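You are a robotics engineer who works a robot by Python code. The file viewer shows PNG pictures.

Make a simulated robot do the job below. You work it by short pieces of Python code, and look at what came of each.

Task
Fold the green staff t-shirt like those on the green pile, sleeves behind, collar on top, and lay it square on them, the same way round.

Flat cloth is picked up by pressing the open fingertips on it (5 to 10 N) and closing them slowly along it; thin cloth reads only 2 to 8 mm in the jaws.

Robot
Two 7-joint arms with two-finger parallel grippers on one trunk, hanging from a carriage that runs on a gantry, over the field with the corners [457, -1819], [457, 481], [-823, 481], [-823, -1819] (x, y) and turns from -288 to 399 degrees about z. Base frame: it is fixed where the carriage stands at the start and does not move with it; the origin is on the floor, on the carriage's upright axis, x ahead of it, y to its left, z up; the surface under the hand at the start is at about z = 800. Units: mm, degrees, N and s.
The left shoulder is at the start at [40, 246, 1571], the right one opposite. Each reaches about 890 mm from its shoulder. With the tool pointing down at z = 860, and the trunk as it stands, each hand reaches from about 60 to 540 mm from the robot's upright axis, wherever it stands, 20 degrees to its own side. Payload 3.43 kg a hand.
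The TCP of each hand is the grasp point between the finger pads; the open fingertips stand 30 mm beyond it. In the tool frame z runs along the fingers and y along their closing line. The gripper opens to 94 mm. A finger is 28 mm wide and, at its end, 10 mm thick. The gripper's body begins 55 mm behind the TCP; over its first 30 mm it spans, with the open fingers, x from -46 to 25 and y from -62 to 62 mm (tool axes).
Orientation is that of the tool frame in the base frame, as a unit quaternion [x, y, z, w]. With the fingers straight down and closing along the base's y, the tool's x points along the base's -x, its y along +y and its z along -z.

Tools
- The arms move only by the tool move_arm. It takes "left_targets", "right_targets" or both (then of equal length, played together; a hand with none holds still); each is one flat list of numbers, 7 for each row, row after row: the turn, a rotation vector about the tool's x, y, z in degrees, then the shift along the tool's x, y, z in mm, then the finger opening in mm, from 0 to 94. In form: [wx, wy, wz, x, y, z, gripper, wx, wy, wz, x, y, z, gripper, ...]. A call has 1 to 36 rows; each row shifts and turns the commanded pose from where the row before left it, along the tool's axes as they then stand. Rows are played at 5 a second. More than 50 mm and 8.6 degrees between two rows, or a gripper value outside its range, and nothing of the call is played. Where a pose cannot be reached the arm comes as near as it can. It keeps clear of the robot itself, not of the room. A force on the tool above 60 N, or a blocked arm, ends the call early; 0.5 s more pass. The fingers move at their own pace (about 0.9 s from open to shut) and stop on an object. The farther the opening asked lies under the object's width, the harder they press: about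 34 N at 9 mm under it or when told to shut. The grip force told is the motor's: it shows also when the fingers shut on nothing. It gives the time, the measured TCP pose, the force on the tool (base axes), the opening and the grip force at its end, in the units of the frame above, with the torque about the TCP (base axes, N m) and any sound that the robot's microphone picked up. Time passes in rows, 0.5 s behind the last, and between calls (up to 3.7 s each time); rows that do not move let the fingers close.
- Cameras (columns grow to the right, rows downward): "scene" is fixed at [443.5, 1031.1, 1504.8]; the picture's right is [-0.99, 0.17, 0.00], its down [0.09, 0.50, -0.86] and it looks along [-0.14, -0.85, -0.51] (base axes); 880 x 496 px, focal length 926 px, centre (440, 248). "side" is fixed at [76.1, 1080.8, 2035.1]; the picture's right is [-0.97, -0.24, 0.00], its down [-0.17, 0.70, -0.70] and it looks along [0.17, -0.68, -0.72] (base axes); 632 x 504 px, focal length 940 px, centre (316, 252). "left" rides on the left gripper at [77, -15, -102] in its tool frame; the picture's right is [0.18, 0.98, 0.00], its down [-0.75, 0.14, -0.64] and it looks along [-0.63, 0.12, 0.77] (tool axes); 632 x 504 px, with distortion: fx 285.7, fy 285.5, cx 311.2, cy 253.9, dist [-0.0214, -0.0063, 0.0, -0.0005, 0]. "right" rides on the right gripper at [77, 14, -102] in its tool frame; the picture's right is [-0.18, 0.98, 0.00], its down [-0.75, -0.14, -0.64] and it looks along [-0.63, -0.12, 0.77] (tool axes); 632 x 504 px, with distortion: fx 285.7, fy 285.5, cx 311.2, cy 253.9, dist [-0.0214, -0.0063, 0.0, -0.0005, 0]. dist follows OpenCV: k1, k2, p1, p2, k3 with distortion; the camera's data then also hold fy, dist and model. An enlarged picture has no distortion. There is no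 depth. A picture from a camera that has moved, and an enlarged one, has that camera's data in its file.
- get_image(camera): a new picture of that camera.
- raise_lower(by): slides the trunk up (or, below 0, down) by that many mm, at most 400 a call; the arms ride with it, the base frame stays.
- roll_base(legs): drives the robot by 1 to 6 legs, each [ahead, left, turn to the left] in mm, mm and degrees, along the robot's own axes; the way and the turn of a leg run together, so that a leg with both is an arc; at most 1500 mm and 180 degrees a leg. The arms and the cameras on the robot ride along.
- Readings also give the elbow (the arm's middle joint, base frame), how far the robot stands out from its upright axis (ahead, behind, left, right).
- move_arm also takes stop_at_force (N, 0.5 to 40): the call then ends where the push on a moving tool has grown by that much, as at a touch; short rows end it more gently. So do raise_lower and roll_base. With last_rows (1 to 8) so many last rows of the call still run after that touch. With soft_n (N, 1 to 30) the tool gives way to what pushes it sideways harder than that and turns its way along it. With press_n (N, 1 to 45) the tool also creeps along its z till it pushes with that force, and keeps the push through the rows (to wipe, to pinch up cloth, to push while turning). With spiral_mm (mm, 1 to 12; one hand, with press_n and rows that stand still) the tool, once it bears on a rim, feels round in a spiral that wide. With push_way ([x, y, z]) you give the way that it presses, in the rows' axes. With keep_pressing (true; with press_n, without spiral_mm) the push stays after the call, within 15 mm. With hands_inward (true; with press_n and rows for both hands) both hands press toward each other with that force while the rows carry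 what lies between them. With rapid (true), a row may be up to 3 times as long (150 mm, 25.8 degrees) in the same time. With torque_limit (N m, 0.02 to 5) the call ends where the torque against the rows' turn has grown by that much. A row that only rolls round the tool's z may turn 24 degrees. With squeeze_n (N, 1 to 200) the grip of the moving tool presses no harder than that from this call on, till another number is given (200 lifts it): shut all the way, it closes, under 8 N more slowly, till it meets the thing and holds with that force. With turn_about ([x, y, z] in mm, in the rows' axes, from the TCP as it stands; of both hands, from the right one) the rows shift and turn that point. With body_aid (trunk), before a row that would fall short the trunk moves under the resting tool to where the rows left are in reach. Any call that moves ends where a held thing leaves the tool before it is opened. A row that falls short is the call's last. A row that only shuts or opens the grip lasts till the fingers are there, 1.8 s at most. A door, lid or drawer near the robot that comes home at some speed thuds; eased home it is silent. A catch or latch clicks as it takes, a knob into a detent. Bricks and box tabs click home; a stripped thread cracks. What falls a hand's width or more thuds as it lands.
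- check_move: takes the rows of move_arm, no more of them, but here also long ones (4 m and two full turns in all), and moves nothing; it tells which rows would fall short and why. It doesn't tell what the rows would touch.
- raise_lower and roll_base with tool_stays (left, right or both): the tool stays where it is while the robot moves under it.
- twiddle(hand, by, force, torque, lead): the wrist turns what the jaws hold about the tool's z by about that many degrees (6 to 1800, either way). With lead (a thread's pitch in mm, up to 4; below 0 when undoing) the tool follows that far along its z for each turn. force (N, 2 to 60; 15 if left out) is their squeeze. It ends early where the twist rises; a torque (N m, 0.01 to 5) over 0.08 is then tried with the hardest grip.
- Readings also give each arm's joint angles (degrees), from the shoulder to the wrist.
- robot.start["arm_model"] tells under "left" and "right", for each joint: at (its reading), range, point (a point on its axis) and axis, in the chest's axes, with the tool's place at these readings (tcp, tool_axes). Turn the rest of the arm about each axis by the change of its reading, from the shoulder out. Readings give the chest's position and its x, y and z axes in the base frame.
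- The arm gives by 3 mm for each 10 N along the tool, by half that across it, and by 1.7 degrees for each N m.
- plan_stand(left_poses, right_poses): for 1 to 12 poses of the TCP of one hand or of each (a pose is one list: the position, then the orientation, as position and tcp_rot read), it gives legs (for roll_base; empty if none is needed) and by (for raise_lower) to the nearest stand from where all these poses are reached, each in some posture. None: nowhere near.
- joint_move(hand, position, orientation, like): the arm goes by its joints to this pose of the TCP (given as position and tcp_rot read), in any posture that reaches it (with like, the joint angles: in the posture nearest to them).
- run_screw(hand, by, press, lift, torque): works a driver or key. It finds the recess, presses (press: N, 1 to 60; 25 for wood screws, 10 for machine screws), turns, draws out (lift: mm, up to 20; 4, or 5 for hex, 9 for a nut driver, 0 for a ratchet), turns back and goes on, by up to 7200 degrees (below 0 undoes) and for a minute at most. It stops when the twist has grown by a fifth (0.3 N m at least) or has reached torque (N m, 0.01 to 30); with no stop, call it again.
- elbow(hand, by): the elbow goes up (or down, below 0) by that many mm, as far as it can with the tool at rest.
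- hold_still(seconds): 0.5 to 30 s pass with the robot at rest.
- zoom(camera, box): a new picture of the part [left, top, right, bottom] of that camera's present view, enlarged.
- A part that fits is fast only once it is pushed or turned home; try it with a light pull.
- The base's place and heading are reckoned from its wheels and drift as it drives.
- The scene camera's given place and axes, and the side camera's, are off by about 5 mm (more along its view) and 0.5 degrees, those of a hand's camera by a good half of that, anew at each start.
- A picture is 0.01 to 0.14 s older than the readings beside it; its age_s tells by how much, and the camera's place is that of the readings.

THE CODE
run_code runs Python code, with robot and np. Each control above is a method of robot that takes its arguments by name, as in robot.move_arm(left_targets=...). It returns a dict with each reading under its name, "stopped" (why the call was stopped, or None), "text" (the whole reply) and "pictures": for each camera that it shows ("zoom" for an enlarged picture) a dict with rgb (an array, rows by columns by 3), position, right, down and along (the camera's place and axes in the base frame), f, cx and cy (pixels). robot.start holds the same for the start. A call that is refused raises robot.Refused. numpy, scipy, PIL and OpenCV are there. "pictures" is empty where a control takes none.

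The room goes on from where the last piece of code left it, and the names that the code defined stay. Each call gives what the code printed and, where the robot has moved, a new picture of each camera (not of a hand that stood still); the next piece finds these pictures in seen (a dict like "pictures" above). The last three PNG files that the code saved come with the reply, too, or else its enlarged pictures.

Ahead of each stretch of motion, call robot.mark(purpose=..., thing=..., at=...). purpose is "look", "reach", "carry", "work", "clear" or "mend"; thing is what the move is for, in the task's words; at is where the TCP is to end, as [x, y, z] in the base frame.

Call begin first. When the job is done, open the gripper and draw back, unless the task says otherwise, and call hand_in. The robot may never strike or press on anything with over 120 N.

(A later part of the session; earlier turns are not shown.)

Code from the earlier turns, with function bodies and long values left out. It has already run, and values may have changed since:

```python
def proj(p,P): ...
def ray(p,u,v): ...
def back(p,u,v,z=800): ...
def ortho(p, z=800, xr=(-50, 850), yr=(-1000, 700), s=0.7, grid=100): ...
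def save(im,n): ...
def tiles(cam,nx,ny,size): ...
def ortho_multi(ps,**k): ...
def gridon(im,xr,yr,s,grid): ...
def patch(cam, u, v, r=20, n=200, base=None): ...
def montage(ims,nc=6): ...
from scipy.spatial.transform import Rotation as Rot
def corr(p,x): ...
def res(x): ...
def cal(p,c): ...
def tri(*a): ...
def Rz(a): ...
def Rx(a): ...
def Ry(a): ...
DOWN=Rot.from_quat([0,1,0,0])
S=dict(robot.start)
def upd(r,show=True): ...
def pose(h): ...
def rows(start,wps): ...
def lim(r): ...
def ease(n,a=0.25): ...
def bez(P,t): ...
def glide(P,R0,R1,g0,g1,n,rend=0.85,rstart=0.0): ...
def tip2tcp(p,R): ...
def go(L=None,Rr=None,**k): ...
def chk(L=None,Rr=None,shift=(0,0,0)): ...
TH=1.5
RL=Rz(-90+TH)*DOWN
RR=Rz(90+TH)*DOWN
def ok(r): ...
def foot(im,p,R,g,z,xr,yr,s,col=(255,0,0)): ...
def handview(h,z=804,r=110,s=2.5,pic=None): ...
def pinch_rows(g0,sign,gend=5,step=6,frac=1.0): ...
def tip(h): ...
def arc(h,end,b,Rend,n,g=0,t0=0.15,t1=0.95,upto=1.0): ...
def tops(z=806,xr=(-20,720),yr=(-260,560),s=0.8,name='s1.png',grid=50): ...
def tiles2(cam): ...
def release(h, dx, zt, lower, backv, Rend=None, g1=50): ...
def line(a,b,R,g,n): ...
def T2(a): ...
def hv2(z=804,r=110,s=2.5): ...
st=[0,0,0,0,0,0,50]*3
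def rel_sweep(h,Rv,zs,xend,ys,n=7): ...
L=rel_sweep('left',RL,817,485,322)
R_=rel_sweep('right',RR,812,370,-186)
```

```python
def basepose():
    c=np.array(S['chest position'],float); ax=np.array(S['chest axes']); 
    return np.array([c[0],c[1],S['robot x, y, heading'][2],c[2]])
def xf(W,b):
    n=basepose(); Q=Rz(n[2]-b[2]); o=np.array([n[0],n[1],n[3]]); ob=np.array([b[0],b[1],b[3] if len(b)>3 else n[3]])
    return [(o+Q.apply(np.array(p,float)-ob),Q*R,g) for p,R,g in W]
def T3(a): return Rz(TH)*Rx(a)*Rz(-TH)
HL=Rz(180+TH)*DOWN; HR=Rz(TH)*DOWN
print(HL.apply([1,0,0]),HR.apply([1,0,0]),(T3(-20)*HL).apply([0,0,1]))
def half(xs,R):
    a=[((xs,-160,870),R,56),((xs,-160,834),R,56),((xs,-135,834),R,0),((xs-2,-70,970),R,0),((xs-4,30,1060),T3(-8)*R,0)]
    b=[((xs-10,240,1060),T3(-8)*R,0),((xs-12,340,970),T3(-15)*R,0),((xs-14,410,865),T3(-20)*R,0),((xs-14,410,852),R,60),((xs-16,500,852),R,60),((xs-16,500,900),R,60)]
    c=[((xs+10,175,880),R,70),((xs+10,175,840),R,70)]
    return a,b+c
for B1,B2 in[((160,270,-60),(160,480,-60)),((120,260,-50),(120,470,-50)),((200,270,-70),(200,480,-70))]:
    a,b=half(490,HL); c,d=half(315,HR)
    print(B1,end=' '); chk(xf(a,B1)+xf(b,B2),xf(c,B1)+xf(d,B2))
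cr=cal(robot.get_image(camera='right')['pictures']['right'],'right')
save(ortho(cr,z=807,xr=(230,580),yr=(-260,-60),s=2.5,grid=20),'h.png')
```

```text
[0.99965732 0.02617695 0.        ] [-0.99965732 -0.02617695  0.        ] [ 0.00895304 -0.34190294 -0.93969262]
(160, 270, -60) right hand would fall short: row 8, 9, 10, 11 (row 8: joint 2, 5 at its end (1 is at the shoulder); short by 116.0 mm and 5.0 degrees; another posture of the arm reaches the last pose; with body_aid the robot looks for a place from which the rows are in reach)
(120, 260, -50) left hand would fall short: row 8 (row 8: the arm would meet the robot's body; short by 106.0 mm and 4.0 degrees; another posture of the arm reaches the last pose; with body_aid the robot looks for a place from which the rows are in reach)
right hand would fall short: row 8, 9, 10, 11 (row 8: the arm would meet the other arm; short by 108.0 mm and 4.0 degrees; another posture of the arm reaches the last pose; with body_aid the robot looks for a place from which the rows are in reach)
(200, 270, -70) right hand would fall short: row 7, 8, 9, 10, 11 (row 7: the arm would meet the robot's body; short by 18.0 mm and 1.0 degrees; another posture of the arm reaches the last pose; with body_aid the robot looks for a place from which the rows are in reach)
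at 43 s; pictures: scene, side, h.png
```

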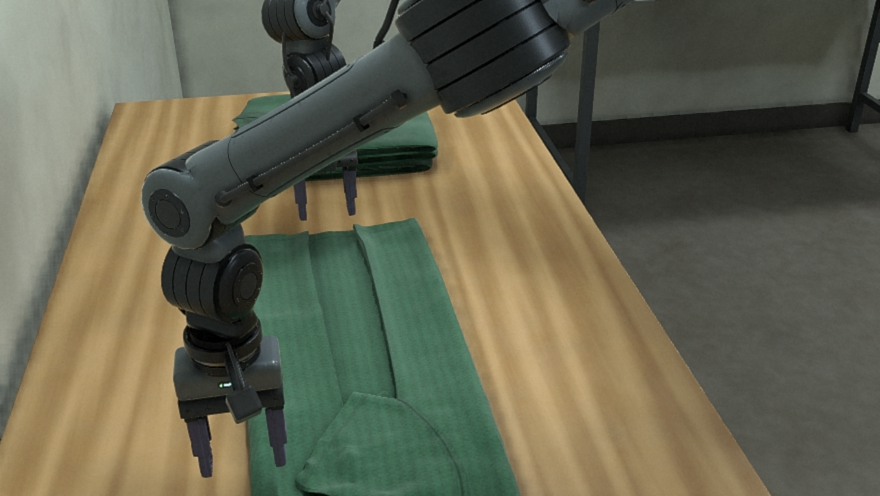

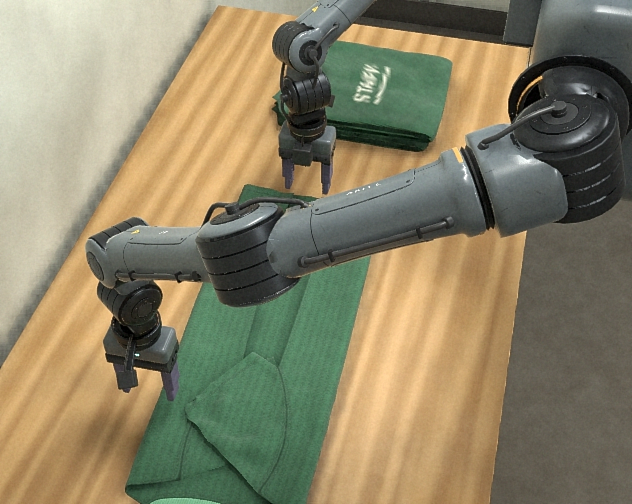

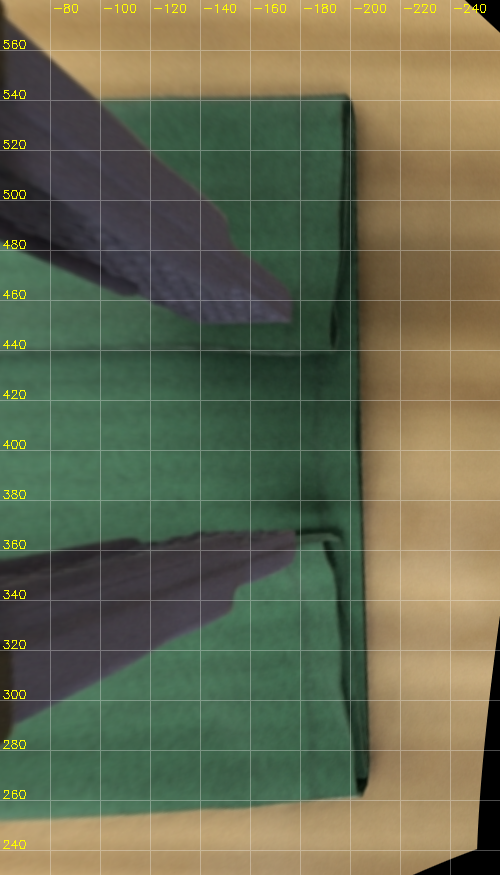

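```python
import time,re
def chkq(L,R_):
    a={}
    if L is not None: a['left_targets']=rows(pose('left'),L)
    if R_ is not None: a['right_targets']=rows(pose('right'),R_)
    try: t=robot.check_move(**a)['text']
    except robot.Refused as e: return 'refused '+str(e)[:80]
    if 'every row' in t: return 'OK'
    return ' | '.join(re.sub(r'; another.*|; with body.*| hand would fall short|\(1 is at the shoulder\)','',l) for l in t.split('\n') if 'short' in l)
def half(xs,R,tl=12):
    a=[((xs,-160,870),R,56),((xs,-135,834),R,0),((xs-2,-70,970),R,0),((xs-4,20,1060),T3(-tl*.3)*R,0)]
    b=[((xs-10,250,1060),T3(-tl*.3)*R,0),((xs-12,340,970),T3(-tl*.7)*R,0),((xs-14,405,865),T3(-tl)*R,0),((xs-14,410,852),R,60),((xs-16,495,852),R,60),((xs-16,495,900),R,60)]
    return a,b
t0=time.time()
for hd,bx in[(-30,0),(-30,80),(-45,40),(-45,120),(-60,100),(-60,200),(-75,260),(-90,330),(-90,390)]:
    for cz in(1421,1520):
        B1=(bx,250,hd,cz); B2=(bx,480,hd,cz)
        a,b=half(490,HL); c,d=half(315,HR)
        print(B1,chkq(xf(a,B1)+xf(b,B2),xf(c,B1)+xf(d,B2)))
print(time.time()-t0)
```

```text
(0, 250, -30, 1421) left: row 1, 2, 3 (row 1: the arm is stretched; short by 132.0 mm and 22.0 degrees
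(0, 250, -30, 1520) left: row 1, 2, 3 (row 1: the arm is stretched; short by 197.0 mm and 31.0 degrees | right: row 9, 10 (row 9: the arm would meet the robot's body; short by 40.0 mm and 0.0 degrees; the last pose is in reach with the trunk moved by -50.0 mm
(80, 250, -30, 1421) left: row 1, 2, 3, 4, 5, 6, 7 (row 1: the arm would meet the robot's body; short by 91.0 mm and 13.0 degrees | right: row 6 (row 6: the arm would meet the other arm; short by 16.0 mm and 1.0 degrees
(80, 250, -30, 1520) left: row 1, 2, 3, 4, 5, 6 (row 1: the arm is stretched; short by 169.0 mm and 25.0 degrees
(40, 250, -45, 1421) left: row 1, 2 (row 1: the arm is stretched; short by 8.0 mm and 2.0 degrees | right: row 9, 10 (row 9: the arm would meet the robot's body; short by 29.0 mm and 0.0 degrees; no clear posture reaches the last pose from here; it does with the tool turned by [10.0, 11.0, 0.0] degrees about the base axes
(40, 250, -45, 1520) left: row 1, 2, 3 (row 1: the arm is stretched; short by 94.0 mm and 17.0 degrees | right: row 7, 8, 9, 10 (row 7: the arm would meet the robot's body; short by 35.0 mm and 1.0 degrees; no clear posture reaches the last pose from here; it does with the tool turned by [10.0, 11.0, 0.0] degrees about the base axes
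(120, 250, -45, 1421) OK
(120, 250, -45, 1520) left: row 1, 2, 3 (row 1: the arm is stretched; short by 71.0 mm and 10.0 degrees
(100, 250, -60, 1421) right: row 7, 9, 10 (row 7: the arm would meet the robot's body; short by 26.0 mm and 1.0 degrees
(100, 250, -60, 1520) right: row 7, 9 (row 7: the arm would meet the robot's body; short by 52.0 mm and 1.0 degrees
(200, 250, -60, 1421) OK
(200, 250, -60, 1520) OK
(260, 250, -75, 1421) right: row 10 (row 10: the arm would meet the robot's body; short by 4.0 mm and 0.0 degrees
(260, 250, -75, 1520) OK
(330, 250, -90, 1421) left: row 4, 5, 6 (row 4: joint 4, 5 at its end ; short by 7.0 mm and 0.0 degrees | right: row 6, 7 (row 6: the arm would meet the other arm; short by 9.0 mm and 0.0 degrees
(330, 250, -90, 1520) OK
(390, 250, -90, 1421) left: row 10 (row 10: the arm would meet the other arm; short by 32.0 mm and 0.0 degrees | right: row 10 (row 10: the arm would meet the other arm; short by 23.0 mm and 0.0 degrees
(390, 250, -90, 1520) OK
5.944688558578491
at 43 s; pictures: scene, side
```

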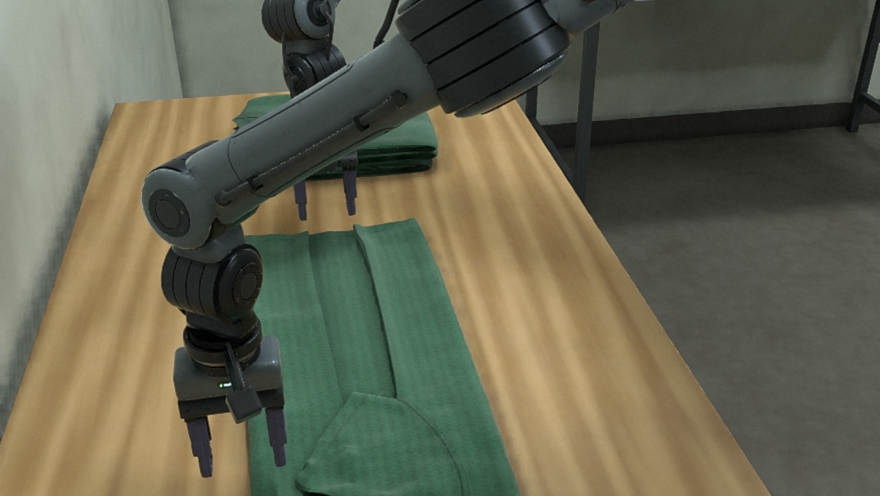

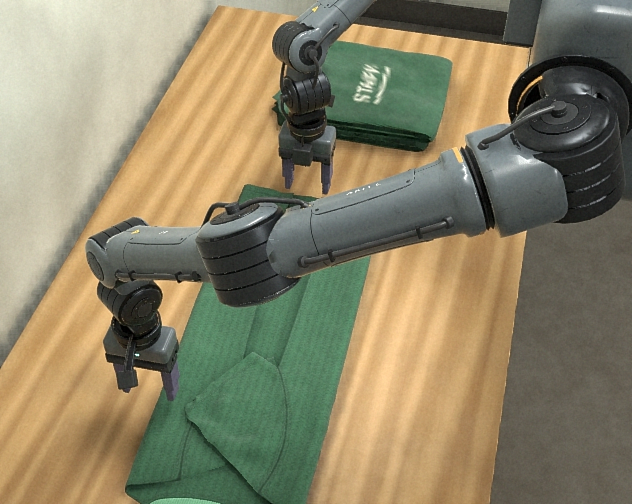

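```python
for bx,hd in[(150,-50),(150,-55),(170,-50),(170,-55),(170,-60),(190,-55)]:
    for cz in(1421,1470,1520):
        B1=(bx,240,hd,cz); B2=(bx,478,hd,cz)
        a,b=half(490,HL); c,d=half(315,HR)
        sh=bx+246*np.sin(np.radians(-hd))+40*np.cos(np.radians(hd))
        print(B1,round(sh),chkq(xf(a,B1)+xf(b,B2),xf(c,B1)+xf(d,B2))[:150])
```

```text
(150, 240, -50, 1421) 364 OK
(150, 240, -50, 1470) 364 OK
(150, 240, -50, 1520) 364 left: row 1, 2 (row 1: the arm is stretched; short by 17.0 mm and 2.0 degrees
(150, 240, -55, 1421) 374 right: row 9, 10 (row 9: the arm would meet the robot's body; short by 8.0 mm and 0.0 degrees
(150, 240, -55, 1470) 374 OK
(150, 240, -55, 1520) 374 OK
(170, 240, -50, 1421) 384 OK
(170, 240, -50, 1470) 384 OK
(170, 240, -50, 1520) 384 left: row 1, 2 (row 1: the arm is stretched; short by 10.0 mm and 1.0 degrees
(170, 240, -55, 1421) 394 OK
(170, 240, -55, 1470) 394 OK
(170, 240, -55, 1520) 394 OK
(170, 240, -60, 1421) 403 right: row 9, 10 (row 9: the arm would meet the robot's body; short by 11.0 mm and 0.0 degrees
(170, 240, -60, 1470) 403 OK
(170, 240, -60, 1520) 403 OK
(190, 240, -55, 1421) 414 OK
(190, 240, -55, 1470) 414 OK
(190, 240, -55, 1520) 414 OK
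at 43 s; pictures: scene, side
```

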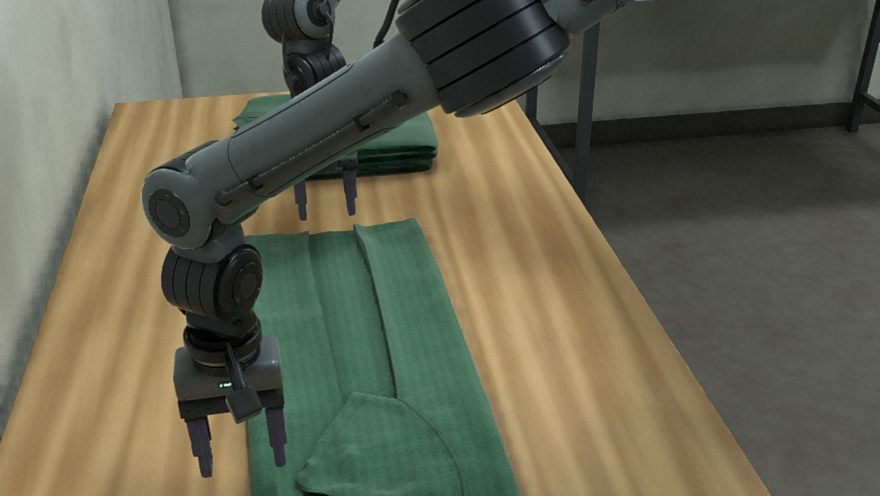

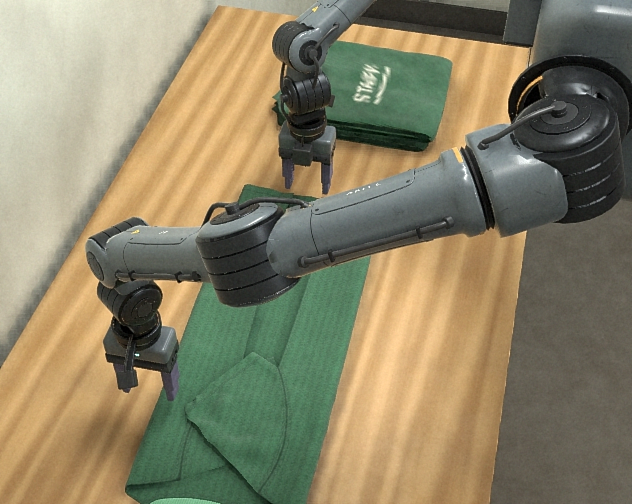

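```python
def leg_to(x,y,hd):
    bx,by,bh=S['robot x, y, heading']; th=hd-bh
    d=Rz(-(bh+th/2)).apply([x-bx,y-by,0])/np.sinc(th/360)
    return [float(d[0]),float(d[1]),float(th)]
robot.mark(purpose='reach',thing='green staff t-shirt: hem',at=[490,-160,865])
upd(robot.raise_lower(by=54))
lg=leg_to(175,240,-54); print(lg)
r=upd(robot.roll_base(legs=[lg])); print(r['chest axes'])
```

```text
t 44.4 stopped None base [-29.6, 74.7, 0.2] chest [-31.6, 77.4, 1474.2]
  left [523.1, 323.7, 934.5] [0.697, 0.717, -0.003, -0.004] F [0.6, -0.6, 1.1] gap 60.0 0.1 q [72.3, 21.8, -114.8, 54.2, -55.5, 3.9, 38.6] el [312.0, 425.0, 1363.0]
  right [406.7, -184.1, 930.5] [0.716, -0.698, -0.002, 0.002] F [-1.9, -3.8, -1.2] gap 59.9 0.1 q [63.8, 41.8, -102.5, 85.6, -58.5, -16.7, 40.2] el [253.0, -370.0, 1348.0]
[111.79634075075798, 249.1693535277118, -54.2]
t 47.4 stopped None base [173.8, 246.8, -53.3] chest [174.7, 247.3, 1474.2]
  left [701.8, -54.2, 935.0] [0.946, 0.325, 0.0, -0.005] F [0.3, -1.2, 0.7] gap 60.0 0.0 q [72.3, 21.8, -114.8, 54.2, -55.5, 3.9, 38.6] el [658.0, 176.0, 1363.0]
  right [223.5, -261.1, 931.1] [-0.323, 0.946, 0.003, -0.001] F [-3.3, -0.3, -1.0] gap 59.9 0.1 q [63.8, 41.8, -102.5, 85.6, -58.5, -16.7, 40.2] el [-18.0, -247.0, 1348.0]
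[[0.5961, -0.8029, 0.0], [0.8029, 0.5961, 0.0001], [-0.0001, 0.0, 1.0]]
at 47 s; pictures: scene, right, left, side
```

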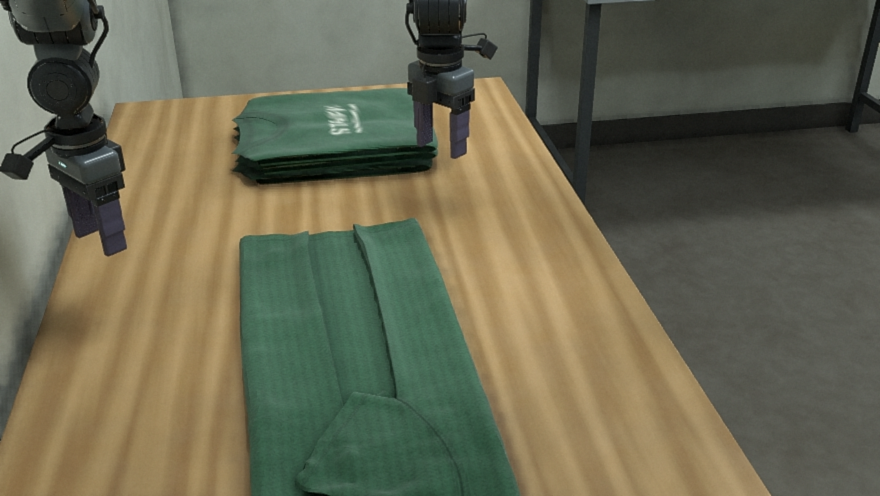

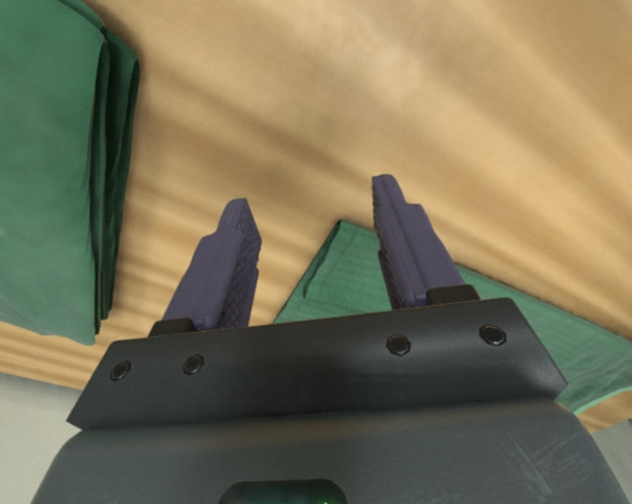

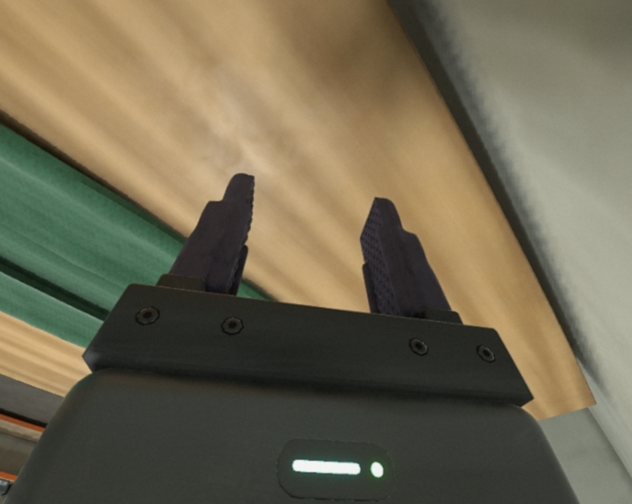

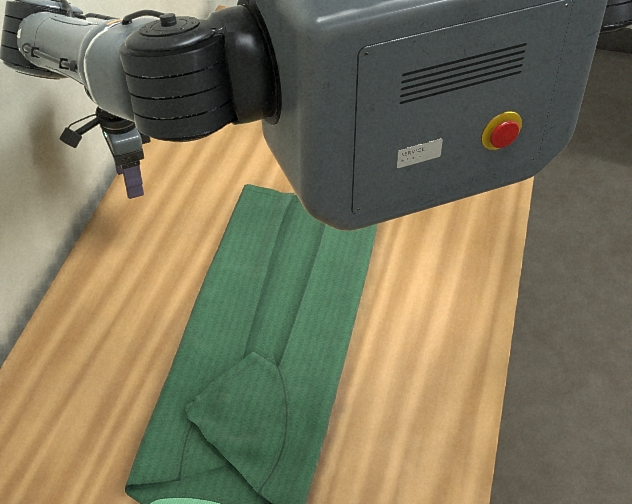

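```python
pL,qL=pose('left'); pR,qR=pose('right')
gL=np.array([492,-158,860.]); gR=np.array([313,-158,860.])
L=glide([pL,[500,-150,925],gL],qL,HL,60,56,10,rend=0.85)
R_=glide([pR,[308,-165,925],gR],qR,HR,60,56,10,rend=0.85)
if ok(chk(L,R_)):
    robot.mark(purpose='reach',thing='green staff t-shirt: hem',at=[492,-158,860])
    go(L,R_); hv2(809)
```

```text
every row is in reach
{'left_targets': (10, np.float64(4.3), np.float64(31.5)), 'right_targets': (10, np.float64(4.3), np.float64(20.4))}
t 49.9 stopped None base [174.0, 246.9, -53.3] chest [174.8, 247.4, 1474.3]
  left [492.2, -157.9, 859.8] [1.0, 0.012, -0.001, 0.0] F [-0.8, -0.7, 1.3] gap 57.0 0.1 q [58.5, -17.9, -136.1, 17.4, -48.4, 19.4, 20.2] el [449.0, 81.0, 1290.0]
  right [312.9, -157.7, 859.7] [-0.012, 1.0, 0.0, -0.001] F [-0.6, -0.9, -1.6] gap 56.9 0.1 q [51.9, 23.1, -97.2, 73.5, -57.2, -26.6, 79.9] el [67.0, -196.0, 1271.0]
at 50 s; pictures: scene, right, left, side, h.png
```

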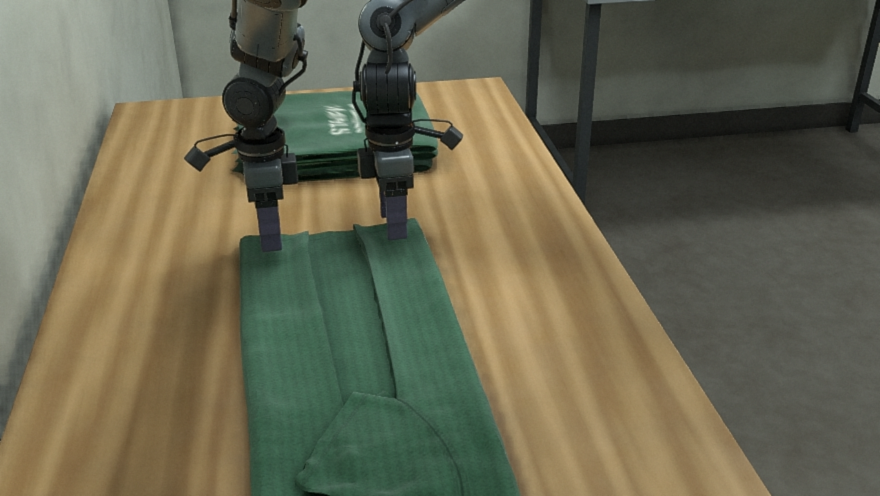

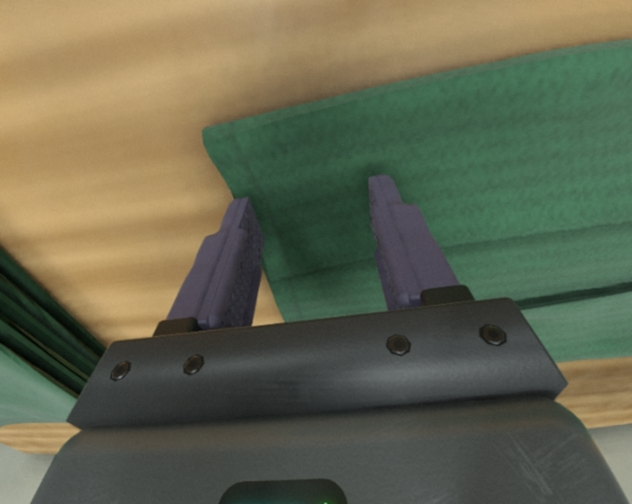

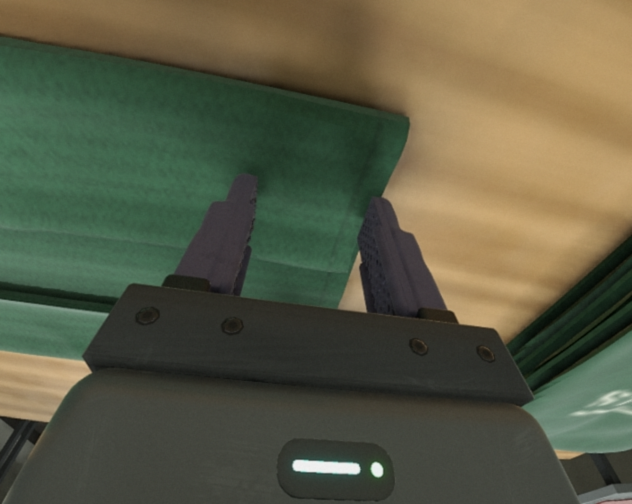

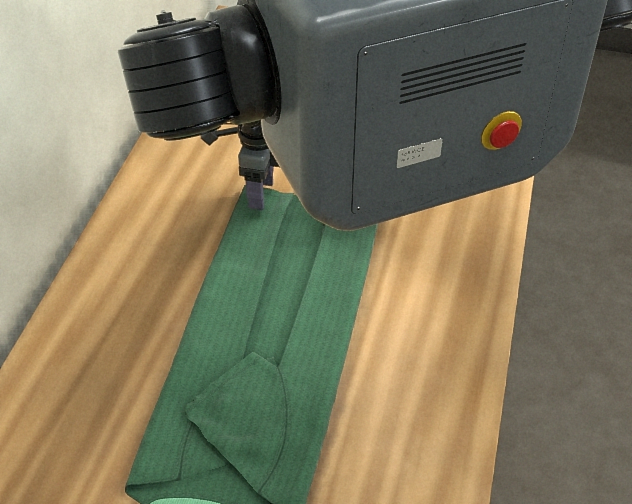

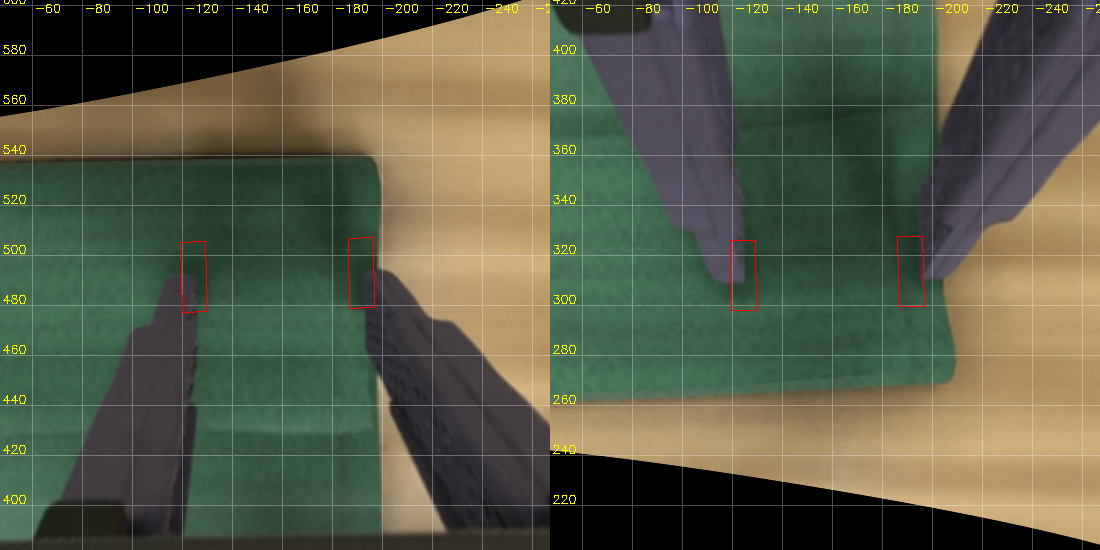

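```python
robot.mark(purpose='reach',thing='green staff t-shirt: pinch the hem',at=[492,-133,834])
upd(robot.raise_lower(by=-23))
print(pose('left')[1].apply([0,1,0]),pose('right')[1].apply([0,1,0]))
st=[0,0,0,0,0,0,57]*3
r=upd(robot.move_arm(left_targets=st+pinch_rows(57,-1,gend=8,frac=1.08)+[0]*7,right_targets=st+pinch_rows(57,1,gend=8,frac=1.08)+[0]*7,press_n=8))
save(np.hstack([robot.zoom(camera=h,box=[190,90,430,282])['pictures']['zoom']['rgb'] for h in('left','right')]),'z.png')
save(robot.zoom(camera='scene',box=[220,180,440,304])['pictures']['zoom']['rgb'],'a.png')
```

```text
t 51.9 stopped None base [174.0, 246.9, -53.3] chest [174.8, 247.4, 1451.6]
  left [492.0, -157.9, 837.5] [1.0, 0.013, -0.001, 0.001] F [-1.3, -0.8, 1.8] gap 56.0 0.0 q [58.7, -17.6, -135.3, 18.0, -48.7, 18.6, 19.9] el [451.0, 81.0, 1268.0]
  right [312.6, -158.2, 837.4] [-0.013, 1.0, -0.001, -0.002] F [-2.1, 0.2, -0.4] gap 56.0 0.4 q [51.8, 23.2, -97.0, 73.5, -57.3, -26.8, 79.7] el [67.0, -196.0, 1249.0]
[ 0.02599755 -0.99966006  0.00197366] [-0.02599948  0.99966006 -0.00194766]
t 54.6 stopped None base [174.0, 246.9, -53.3] chest [175.1, 246.2, 1451.7]
  left [491.6, -136.5, 834.7] [1.0, 0.013, 0.001, 0.004] F [-0.7, -4.6, 8.9] gap 8.2 11.9 q [62.2, -8.0, -125.2, 36.5, -49.5, 5.0, 20.3] el [508.0, 90.0, 1281.0]
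  right [314.4, -136.3, 834.7] [-0.011, 1.0, -0.003, 0.0] F [-1.9, -3.0, 8.3] gap 8.2 9.1 q [50.3, 22.5, -97.0, 75.6, -57.2, -29.5, 81.9] el [67.0, -190.0, 1241.0]
at 55 s; pictures: scene, right, left, side, z.png, a.png
```

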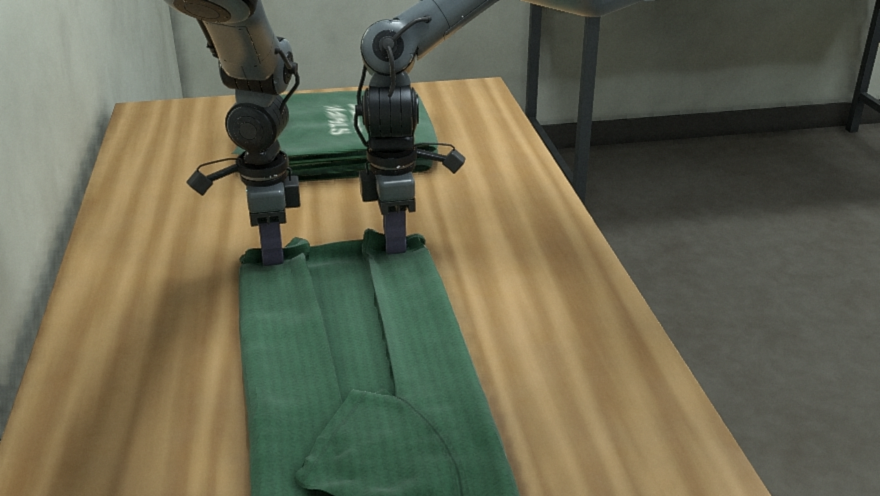

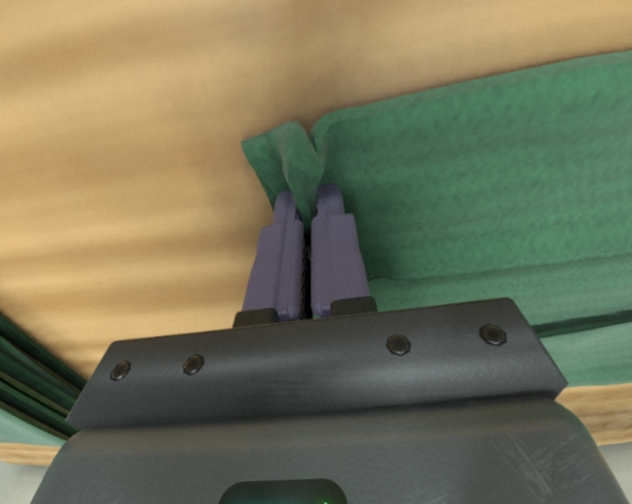

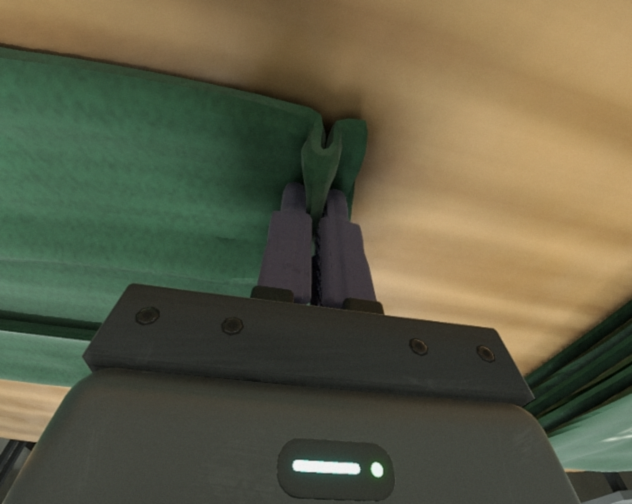

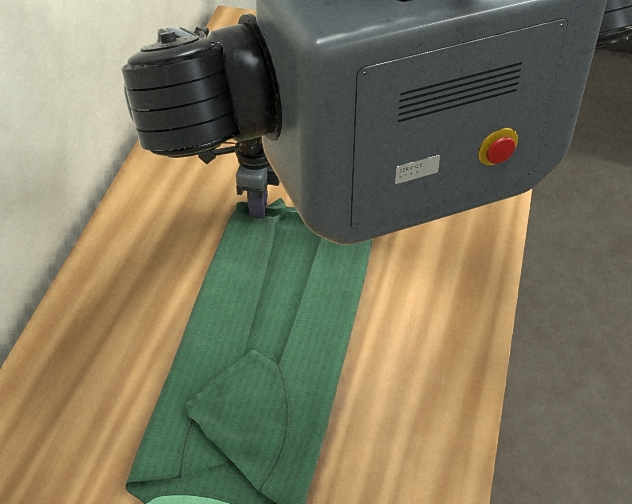

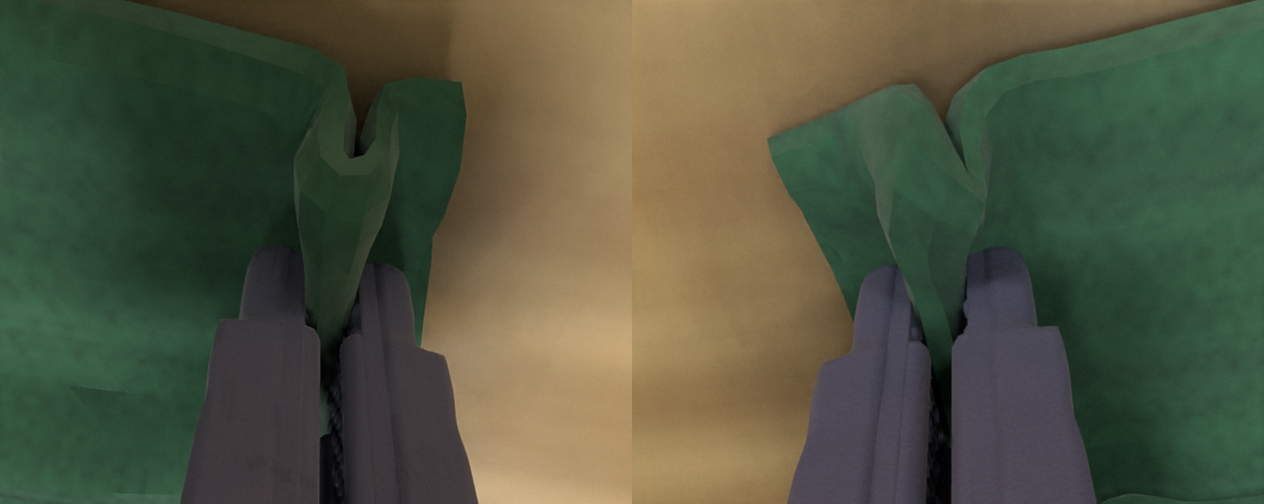

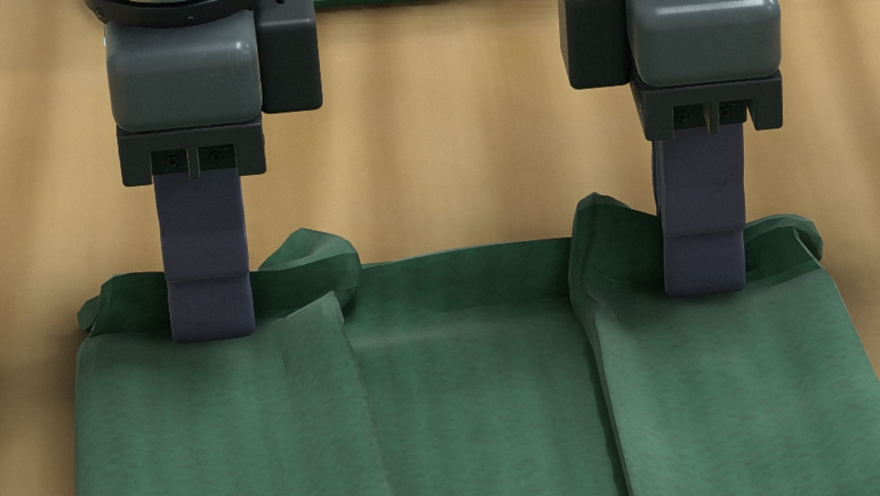

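```python
sd=cal(seen['side'],'side'); print('far shoulder corner',back(sd,126,486,806).round(1))
def tipglide(h,P,R1,n,g=0,p0=None,R0=None,**k):
    p0=tip(h) if p0 is None else p0; R0=pose(h)[1] if R0 is None else R0
    return [(tip2tcp(p,R),R,gg) for p,R,gg in glide([p0]+P,R0,R1,g,g,n,**k)]
L1=tipglide('left',[[490,-80,930],[487,15,990]],T3(-4)*HL,10,rend=1)
R1=tipglide('right',[[313,-80,930],[310,15,990]],T3(-4)*HR,10,rend=1)
b=basepose(); B2=(b[0]-7,b[1]+231,b[2],b[3])
def part2(h,x0,x1,Rv,p0=None,R0=None):
    return tipglide(h,[[(x0+x1)/2,318,905],[x1,352,850],[x1,388,838]],T3(-15)*Rv,10,p0=p0,R0=R0,rend=1)
L2=part2('left',480,475.5,HL,np.array([480,246,990.]),T3(-4)*HL); R2=part2('right',303,298.5,HR,np.array([303,246,990.]),T3(-4)*HR)
sw=lambda x,R:[((x,392,855),R,60),((x-2,495,853),R,60),((x-2,500,890),R,60)]
print(np.array([l[0] for l in L2]).round(0))
res_=chkq(L1+xf(L2+sw(475,HL),B2),R1+xf(R2+sw(298,HR),B2)); print(res_)
if res_=='OK':
    robot.mark(purpose='work',thing='green staff t-shirt: fold the hem up to the shoulders',at=[475,396,867])
    go(L1,R1)
    bx,by,bh=S['robot x, y, heading']
    upd(robot.roll_base(legs=[leg_to(bx-7,477,bh)]))
    print(tip('left'),tip('right'))
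```

```text
far shoulder corner [514.5 464.8 806. ]
[[ 480.  254. 1013.]
 [ 479.  267.  998.]
 [ 479.  284.  978.]
 [ 478.  301.  958.]
 [ 477.  317.  938.]
 [ 477.  334.  918.]
 [ 476.  351.  899.]
 [ 476.  371.  881.]
 [ 475.  387.  871.]
 [ 475.  396.  867.]]
OK
{'left_targets': (10, np.float64(0.4), np.float64(29.8)), 'right_targets': (10, np.float64(0.4), np.float64(29.8))}
t 57.2 stopped None base [174.0, 246.9, -53.3] chest [174.8, 247.4, 1450.7]
  left [487.1, 20.0, 1018.7] [1.0, 0.013, 0.0, 0.028] F [-1.8, -1.2, -0.1] gap 8.0 11.2 q [84.3, 28.4, -115.9, 113.2, -62.9, -17.9, 46.8] el [690.0, 195.0, 1406.0]
  right [307.3, 20.1, 1017.3] [-0.017, 0.999, -0.034, 0.0] F [-1.0, -1.7, -2.3] gap 7.8 8.6 q [78.1, 7.4, -113.6, 117.8, -76.4, -24.2, 145.6] el [185.0, -205.0, 1368.0]
t 59.9 stopped None base [169.0, 477.6, -53.4] chest [168.0, 477.0, 1450.7]
  left [480.0, 249.6, 1018.6] [0.999, 0.012, 0.0, 0.032] F [-0.2, -0.6, 1.0] gap 8.0 11.3 q [84.2, 28.7, -115.9, 113.6, -62.5, -18.4, 46.6] el [684.0, 426.0, 1406.0]
  right [300.2, 249.6, 1017.3] [-0.017, 0.999, -0.034, 0.0] F [-2.7, -0.2, -1.2] gap 7.8 8.6 q [78.0, 7.4, -113.6, 117.8, -76.4, -24.2, 145.5] el [178.0, 24.0, 1368.0]
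[480.02305916 247.68032475 988.6614911 ] [300.23469922 247.56091034 987.36939845]
at 60 s; pictures: scene, right, left, side
```

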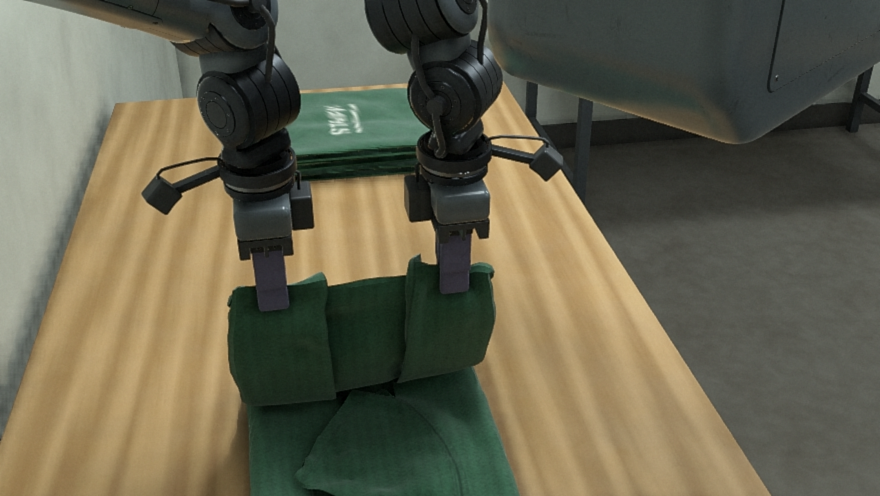

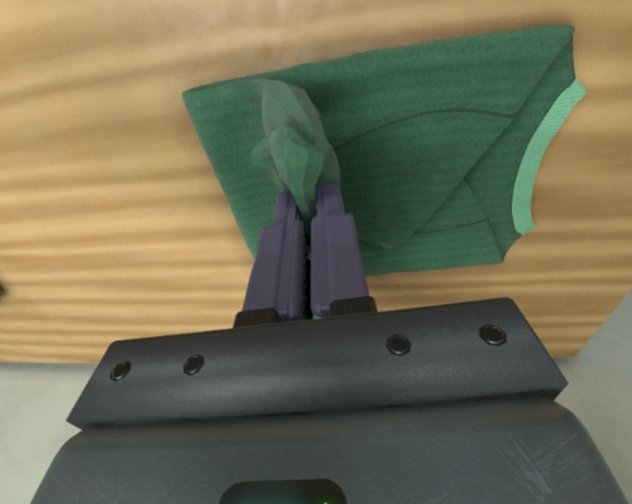

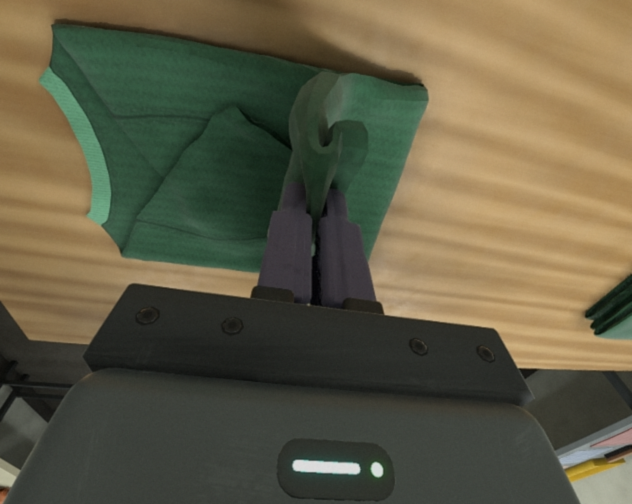

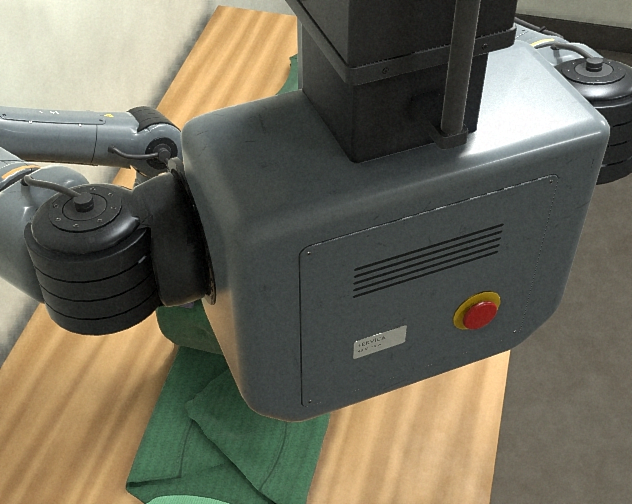

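```python
def hands_top(z=808,xr=(200,580),yr=(60,540),s=1.3,grid=20):
    ims=[ortho(cal(robot.get_image(camera=h)['pictures'][h],h),z=z,xr=xr,yr=yr,s=s,grid=grid) for h in('left','right')]
    save(np.hstack(ims),'h.png')
hands_top(grid=50)
cl=cal(seen['left'],'left'); cr=cal(seen['right'],'right')
print('far shoulder',back(cl,52,23,806).round(1),back(cr,503,262,806).round(1),'near shoulder',back(cr,574,26,806).round(1),back(cl,121,256,806).round(1))
print('fold far',back(cl,428,88,810).round(1),'fold near',back(cr,182,92,810).round(1))
print('collar tips',back(cl,39,81,805).round(1),back(cr,586,90,805).round(1))
```

```text
far shoulder [511.4 467.6 806. ] [523.3 474.4 806. ] near shoulder [254.8 466.9 806. ] [249.  460.6 806. ]
fold far [526.4 130.9 810. ] fold near [258.3 113.1 810. ]
collar tips [462.1 493.3 805. ] [308.  496.5 805. ]
at 60 s; pictures: h.png
```

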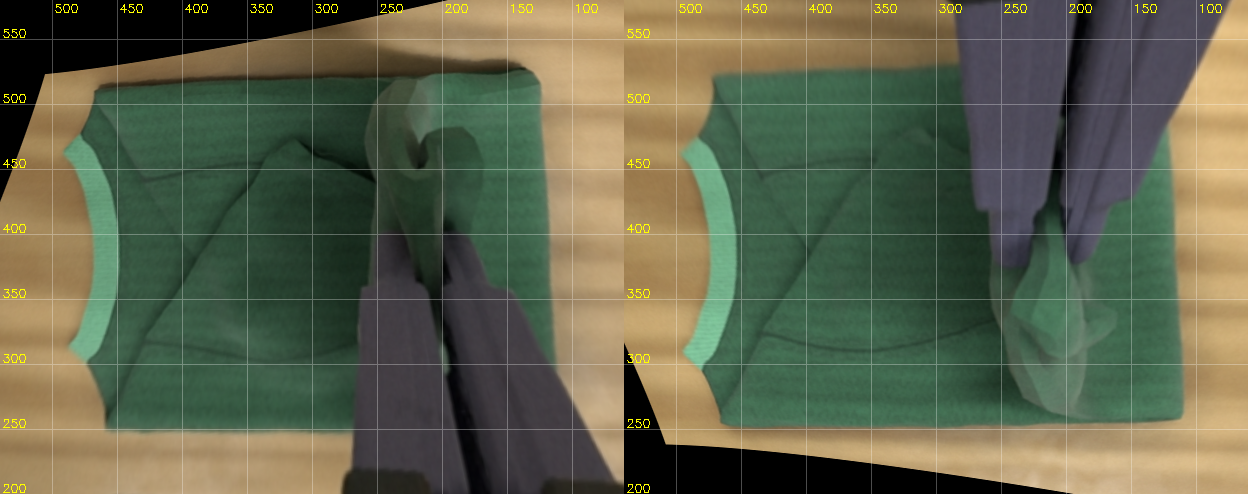

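```python
def part2(h,x1,y1,Rv):
    x0=tip(h)[0]
    return tipglide(h,[[(x0+x1)/2,y1-70,905],[x1,y1-36,850],[x1,y1,838]],T3(-15)*Rv,10,rend=1)
L2=part2('left',474,396,HL); R2=part2('right',297.5,386,HR)
res_=chkq(L2+sw(474,HL),R2+sw(297,HR)); print(res_)
if res_=='OK':
    robot.mark(purpose='work',thing='green staff t-shirt: lay the hem on the shoulders',at=[474,404,867])
    go(L2,R2); print(tip('left'),tip('right')); hands_top(z=815,grid=50)
```

```text
OK
{'left_targets': (10, np.float64(1.1), np.float64(26.5)), 'right_targets': (10, np.float64(1.1), np.float64(25.5))}
t 62.4 stopped None base [168.9, 477.8, -53.4] chest [168.1, 476.9, 1450.4]
  left [473.7, 402.9, 867.3] [0.991, 0.011, 0.003, 0.131] F [-0.8, -1.5, 0.9] gap 7.9 10.9 q [53.0, 51.2, -124.2, 114.5, -12.2, -45.0, -3.2] el [693.0, 598.0, 1296.0]
  right [297.5, 393.4, 867.3] [-0.013, 0.992, -0.129, 0.002] F [-1.6, -1.7, -0.9] gap 7.8 8.7 q [47.6, -18.2, -126.1, 83.5, -81.4, -45.6, 152.2] el [228.0, 199.0, 1225.0]
[473.96500642 395.10782652 838.33084737] [297.71946731 385.73021407 838.29782391]
at 62 s; pictures: scene, right, left, side, h.png
```

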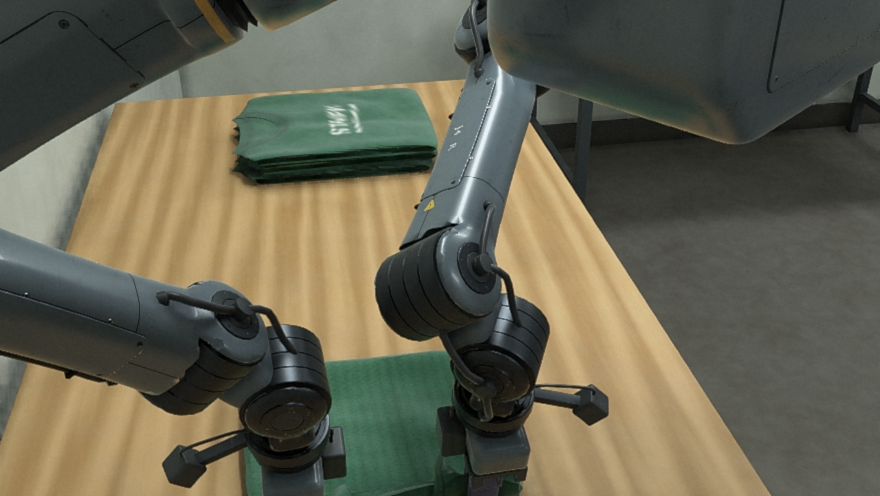

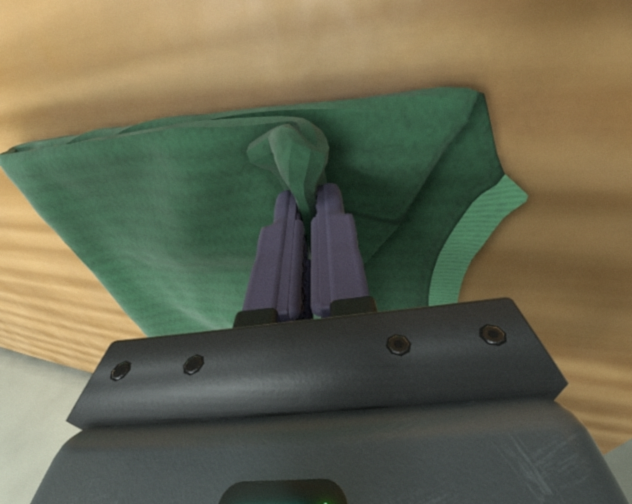

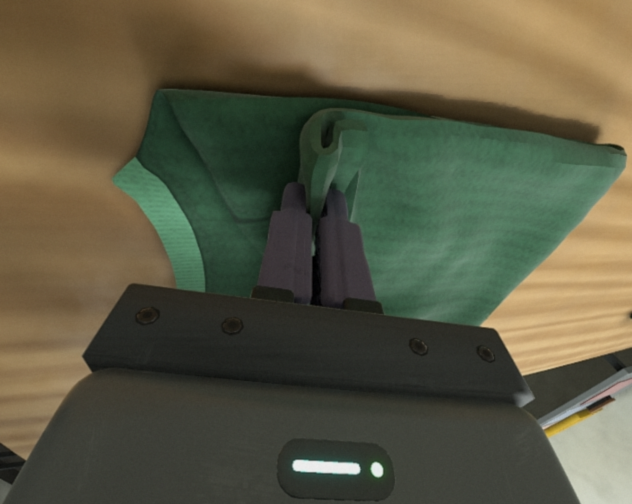

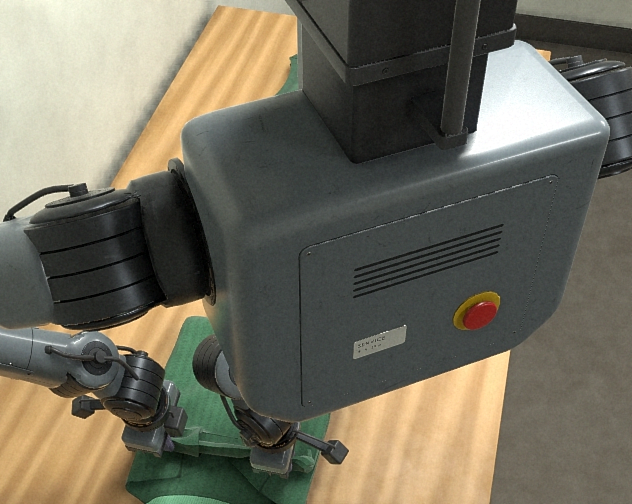

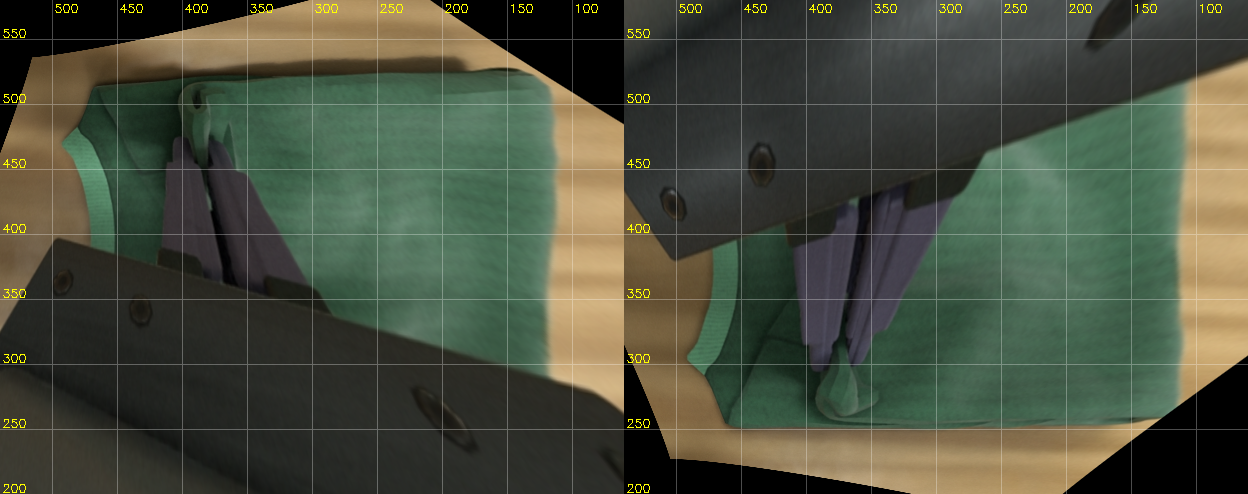

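```python
def rel_sweep2(h,Rv,dirv,zs,length,g1=70,n=7,up=35,dz0=-4):
    p=tip(h); R=pose(h)[1]; w=(R.inv()*Rv).as_rotvec(); out=[]; d=np.array(dirv,float)
    for f,g,dx,dz in[(0,0,0,dz0),(0.2,24,0,dz0+1),(0.5,48,0,dz0+2),(0.8,g1,0,dz0+2),(1,g1,0,dz0)]:
        Q=R*Rot.from_rotvec(w*f); out.append((tip2tcp(p+d*dx+[0,0,dz],Q),Q,g))
    a=np.array([p[0],p[1],zs+30]); out.append(((out[-1][0]+a)/2,Rv,g1)); out.append((a+d*2,Rv,g1))
    b=a+d*length; out+=line(a+d*2,b,Rv,g1,n)
    out+=[(b+d*3+[0,0,12],Rv,g1),(b+[0,0,up],Rv,g1)]
    return out
dv=Rz(TH).apply([0,1,0])
for ln in(100,92,85):
    L=rel_sweep2('left',HL,dv,822,ln); R_=rel_sweep2('right',HR,dv,822,ln+3)
    res_=chkq(L,R_); print(ln,res_)
    if res_=='OK': break
if res_=='OK':
    robot.mark(purpose='work',thing='green staff t-shirt: let go and smooth the hem',at=[float(v) for v in L[-1][0]])
    go(L,R_); hands_top(z=815,grid=50)
```

```text
100 OK
{'left_targets': (16, np.float64(4.5), np.float64(23.2)), 'right_targets': (16, np.float64(4.4), np.float64(23.2))}
t 66.2 stopped None base [168.9, 477.8, -53.4] chest [167.9, 477.1, 1450.9]
  left [470.9, 495.9, 887.0] [1.0, 0.015, -0.003, 0.001] F [-0.8, 0.0, -2.1] gap 70.2 0.1 q [53.6, 56.4, -123.2, 121.0, -35.4, -46.0, 11.8] el [699.0, 623.0, 1313.0]
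  right [295.0, 489.1, 886.6] [-0.014, 1.0, -0.003, 0.001] F [-2.8, -0.6, -1.4] gap 70.0 0.0 q [36.5, -14.4, -114.0, 85.3, -79.1, -50.7, 141.1] el [191.0, 220.0, 1185.0]
at 66 s; pictures: scene, right, left, side, h.png
```

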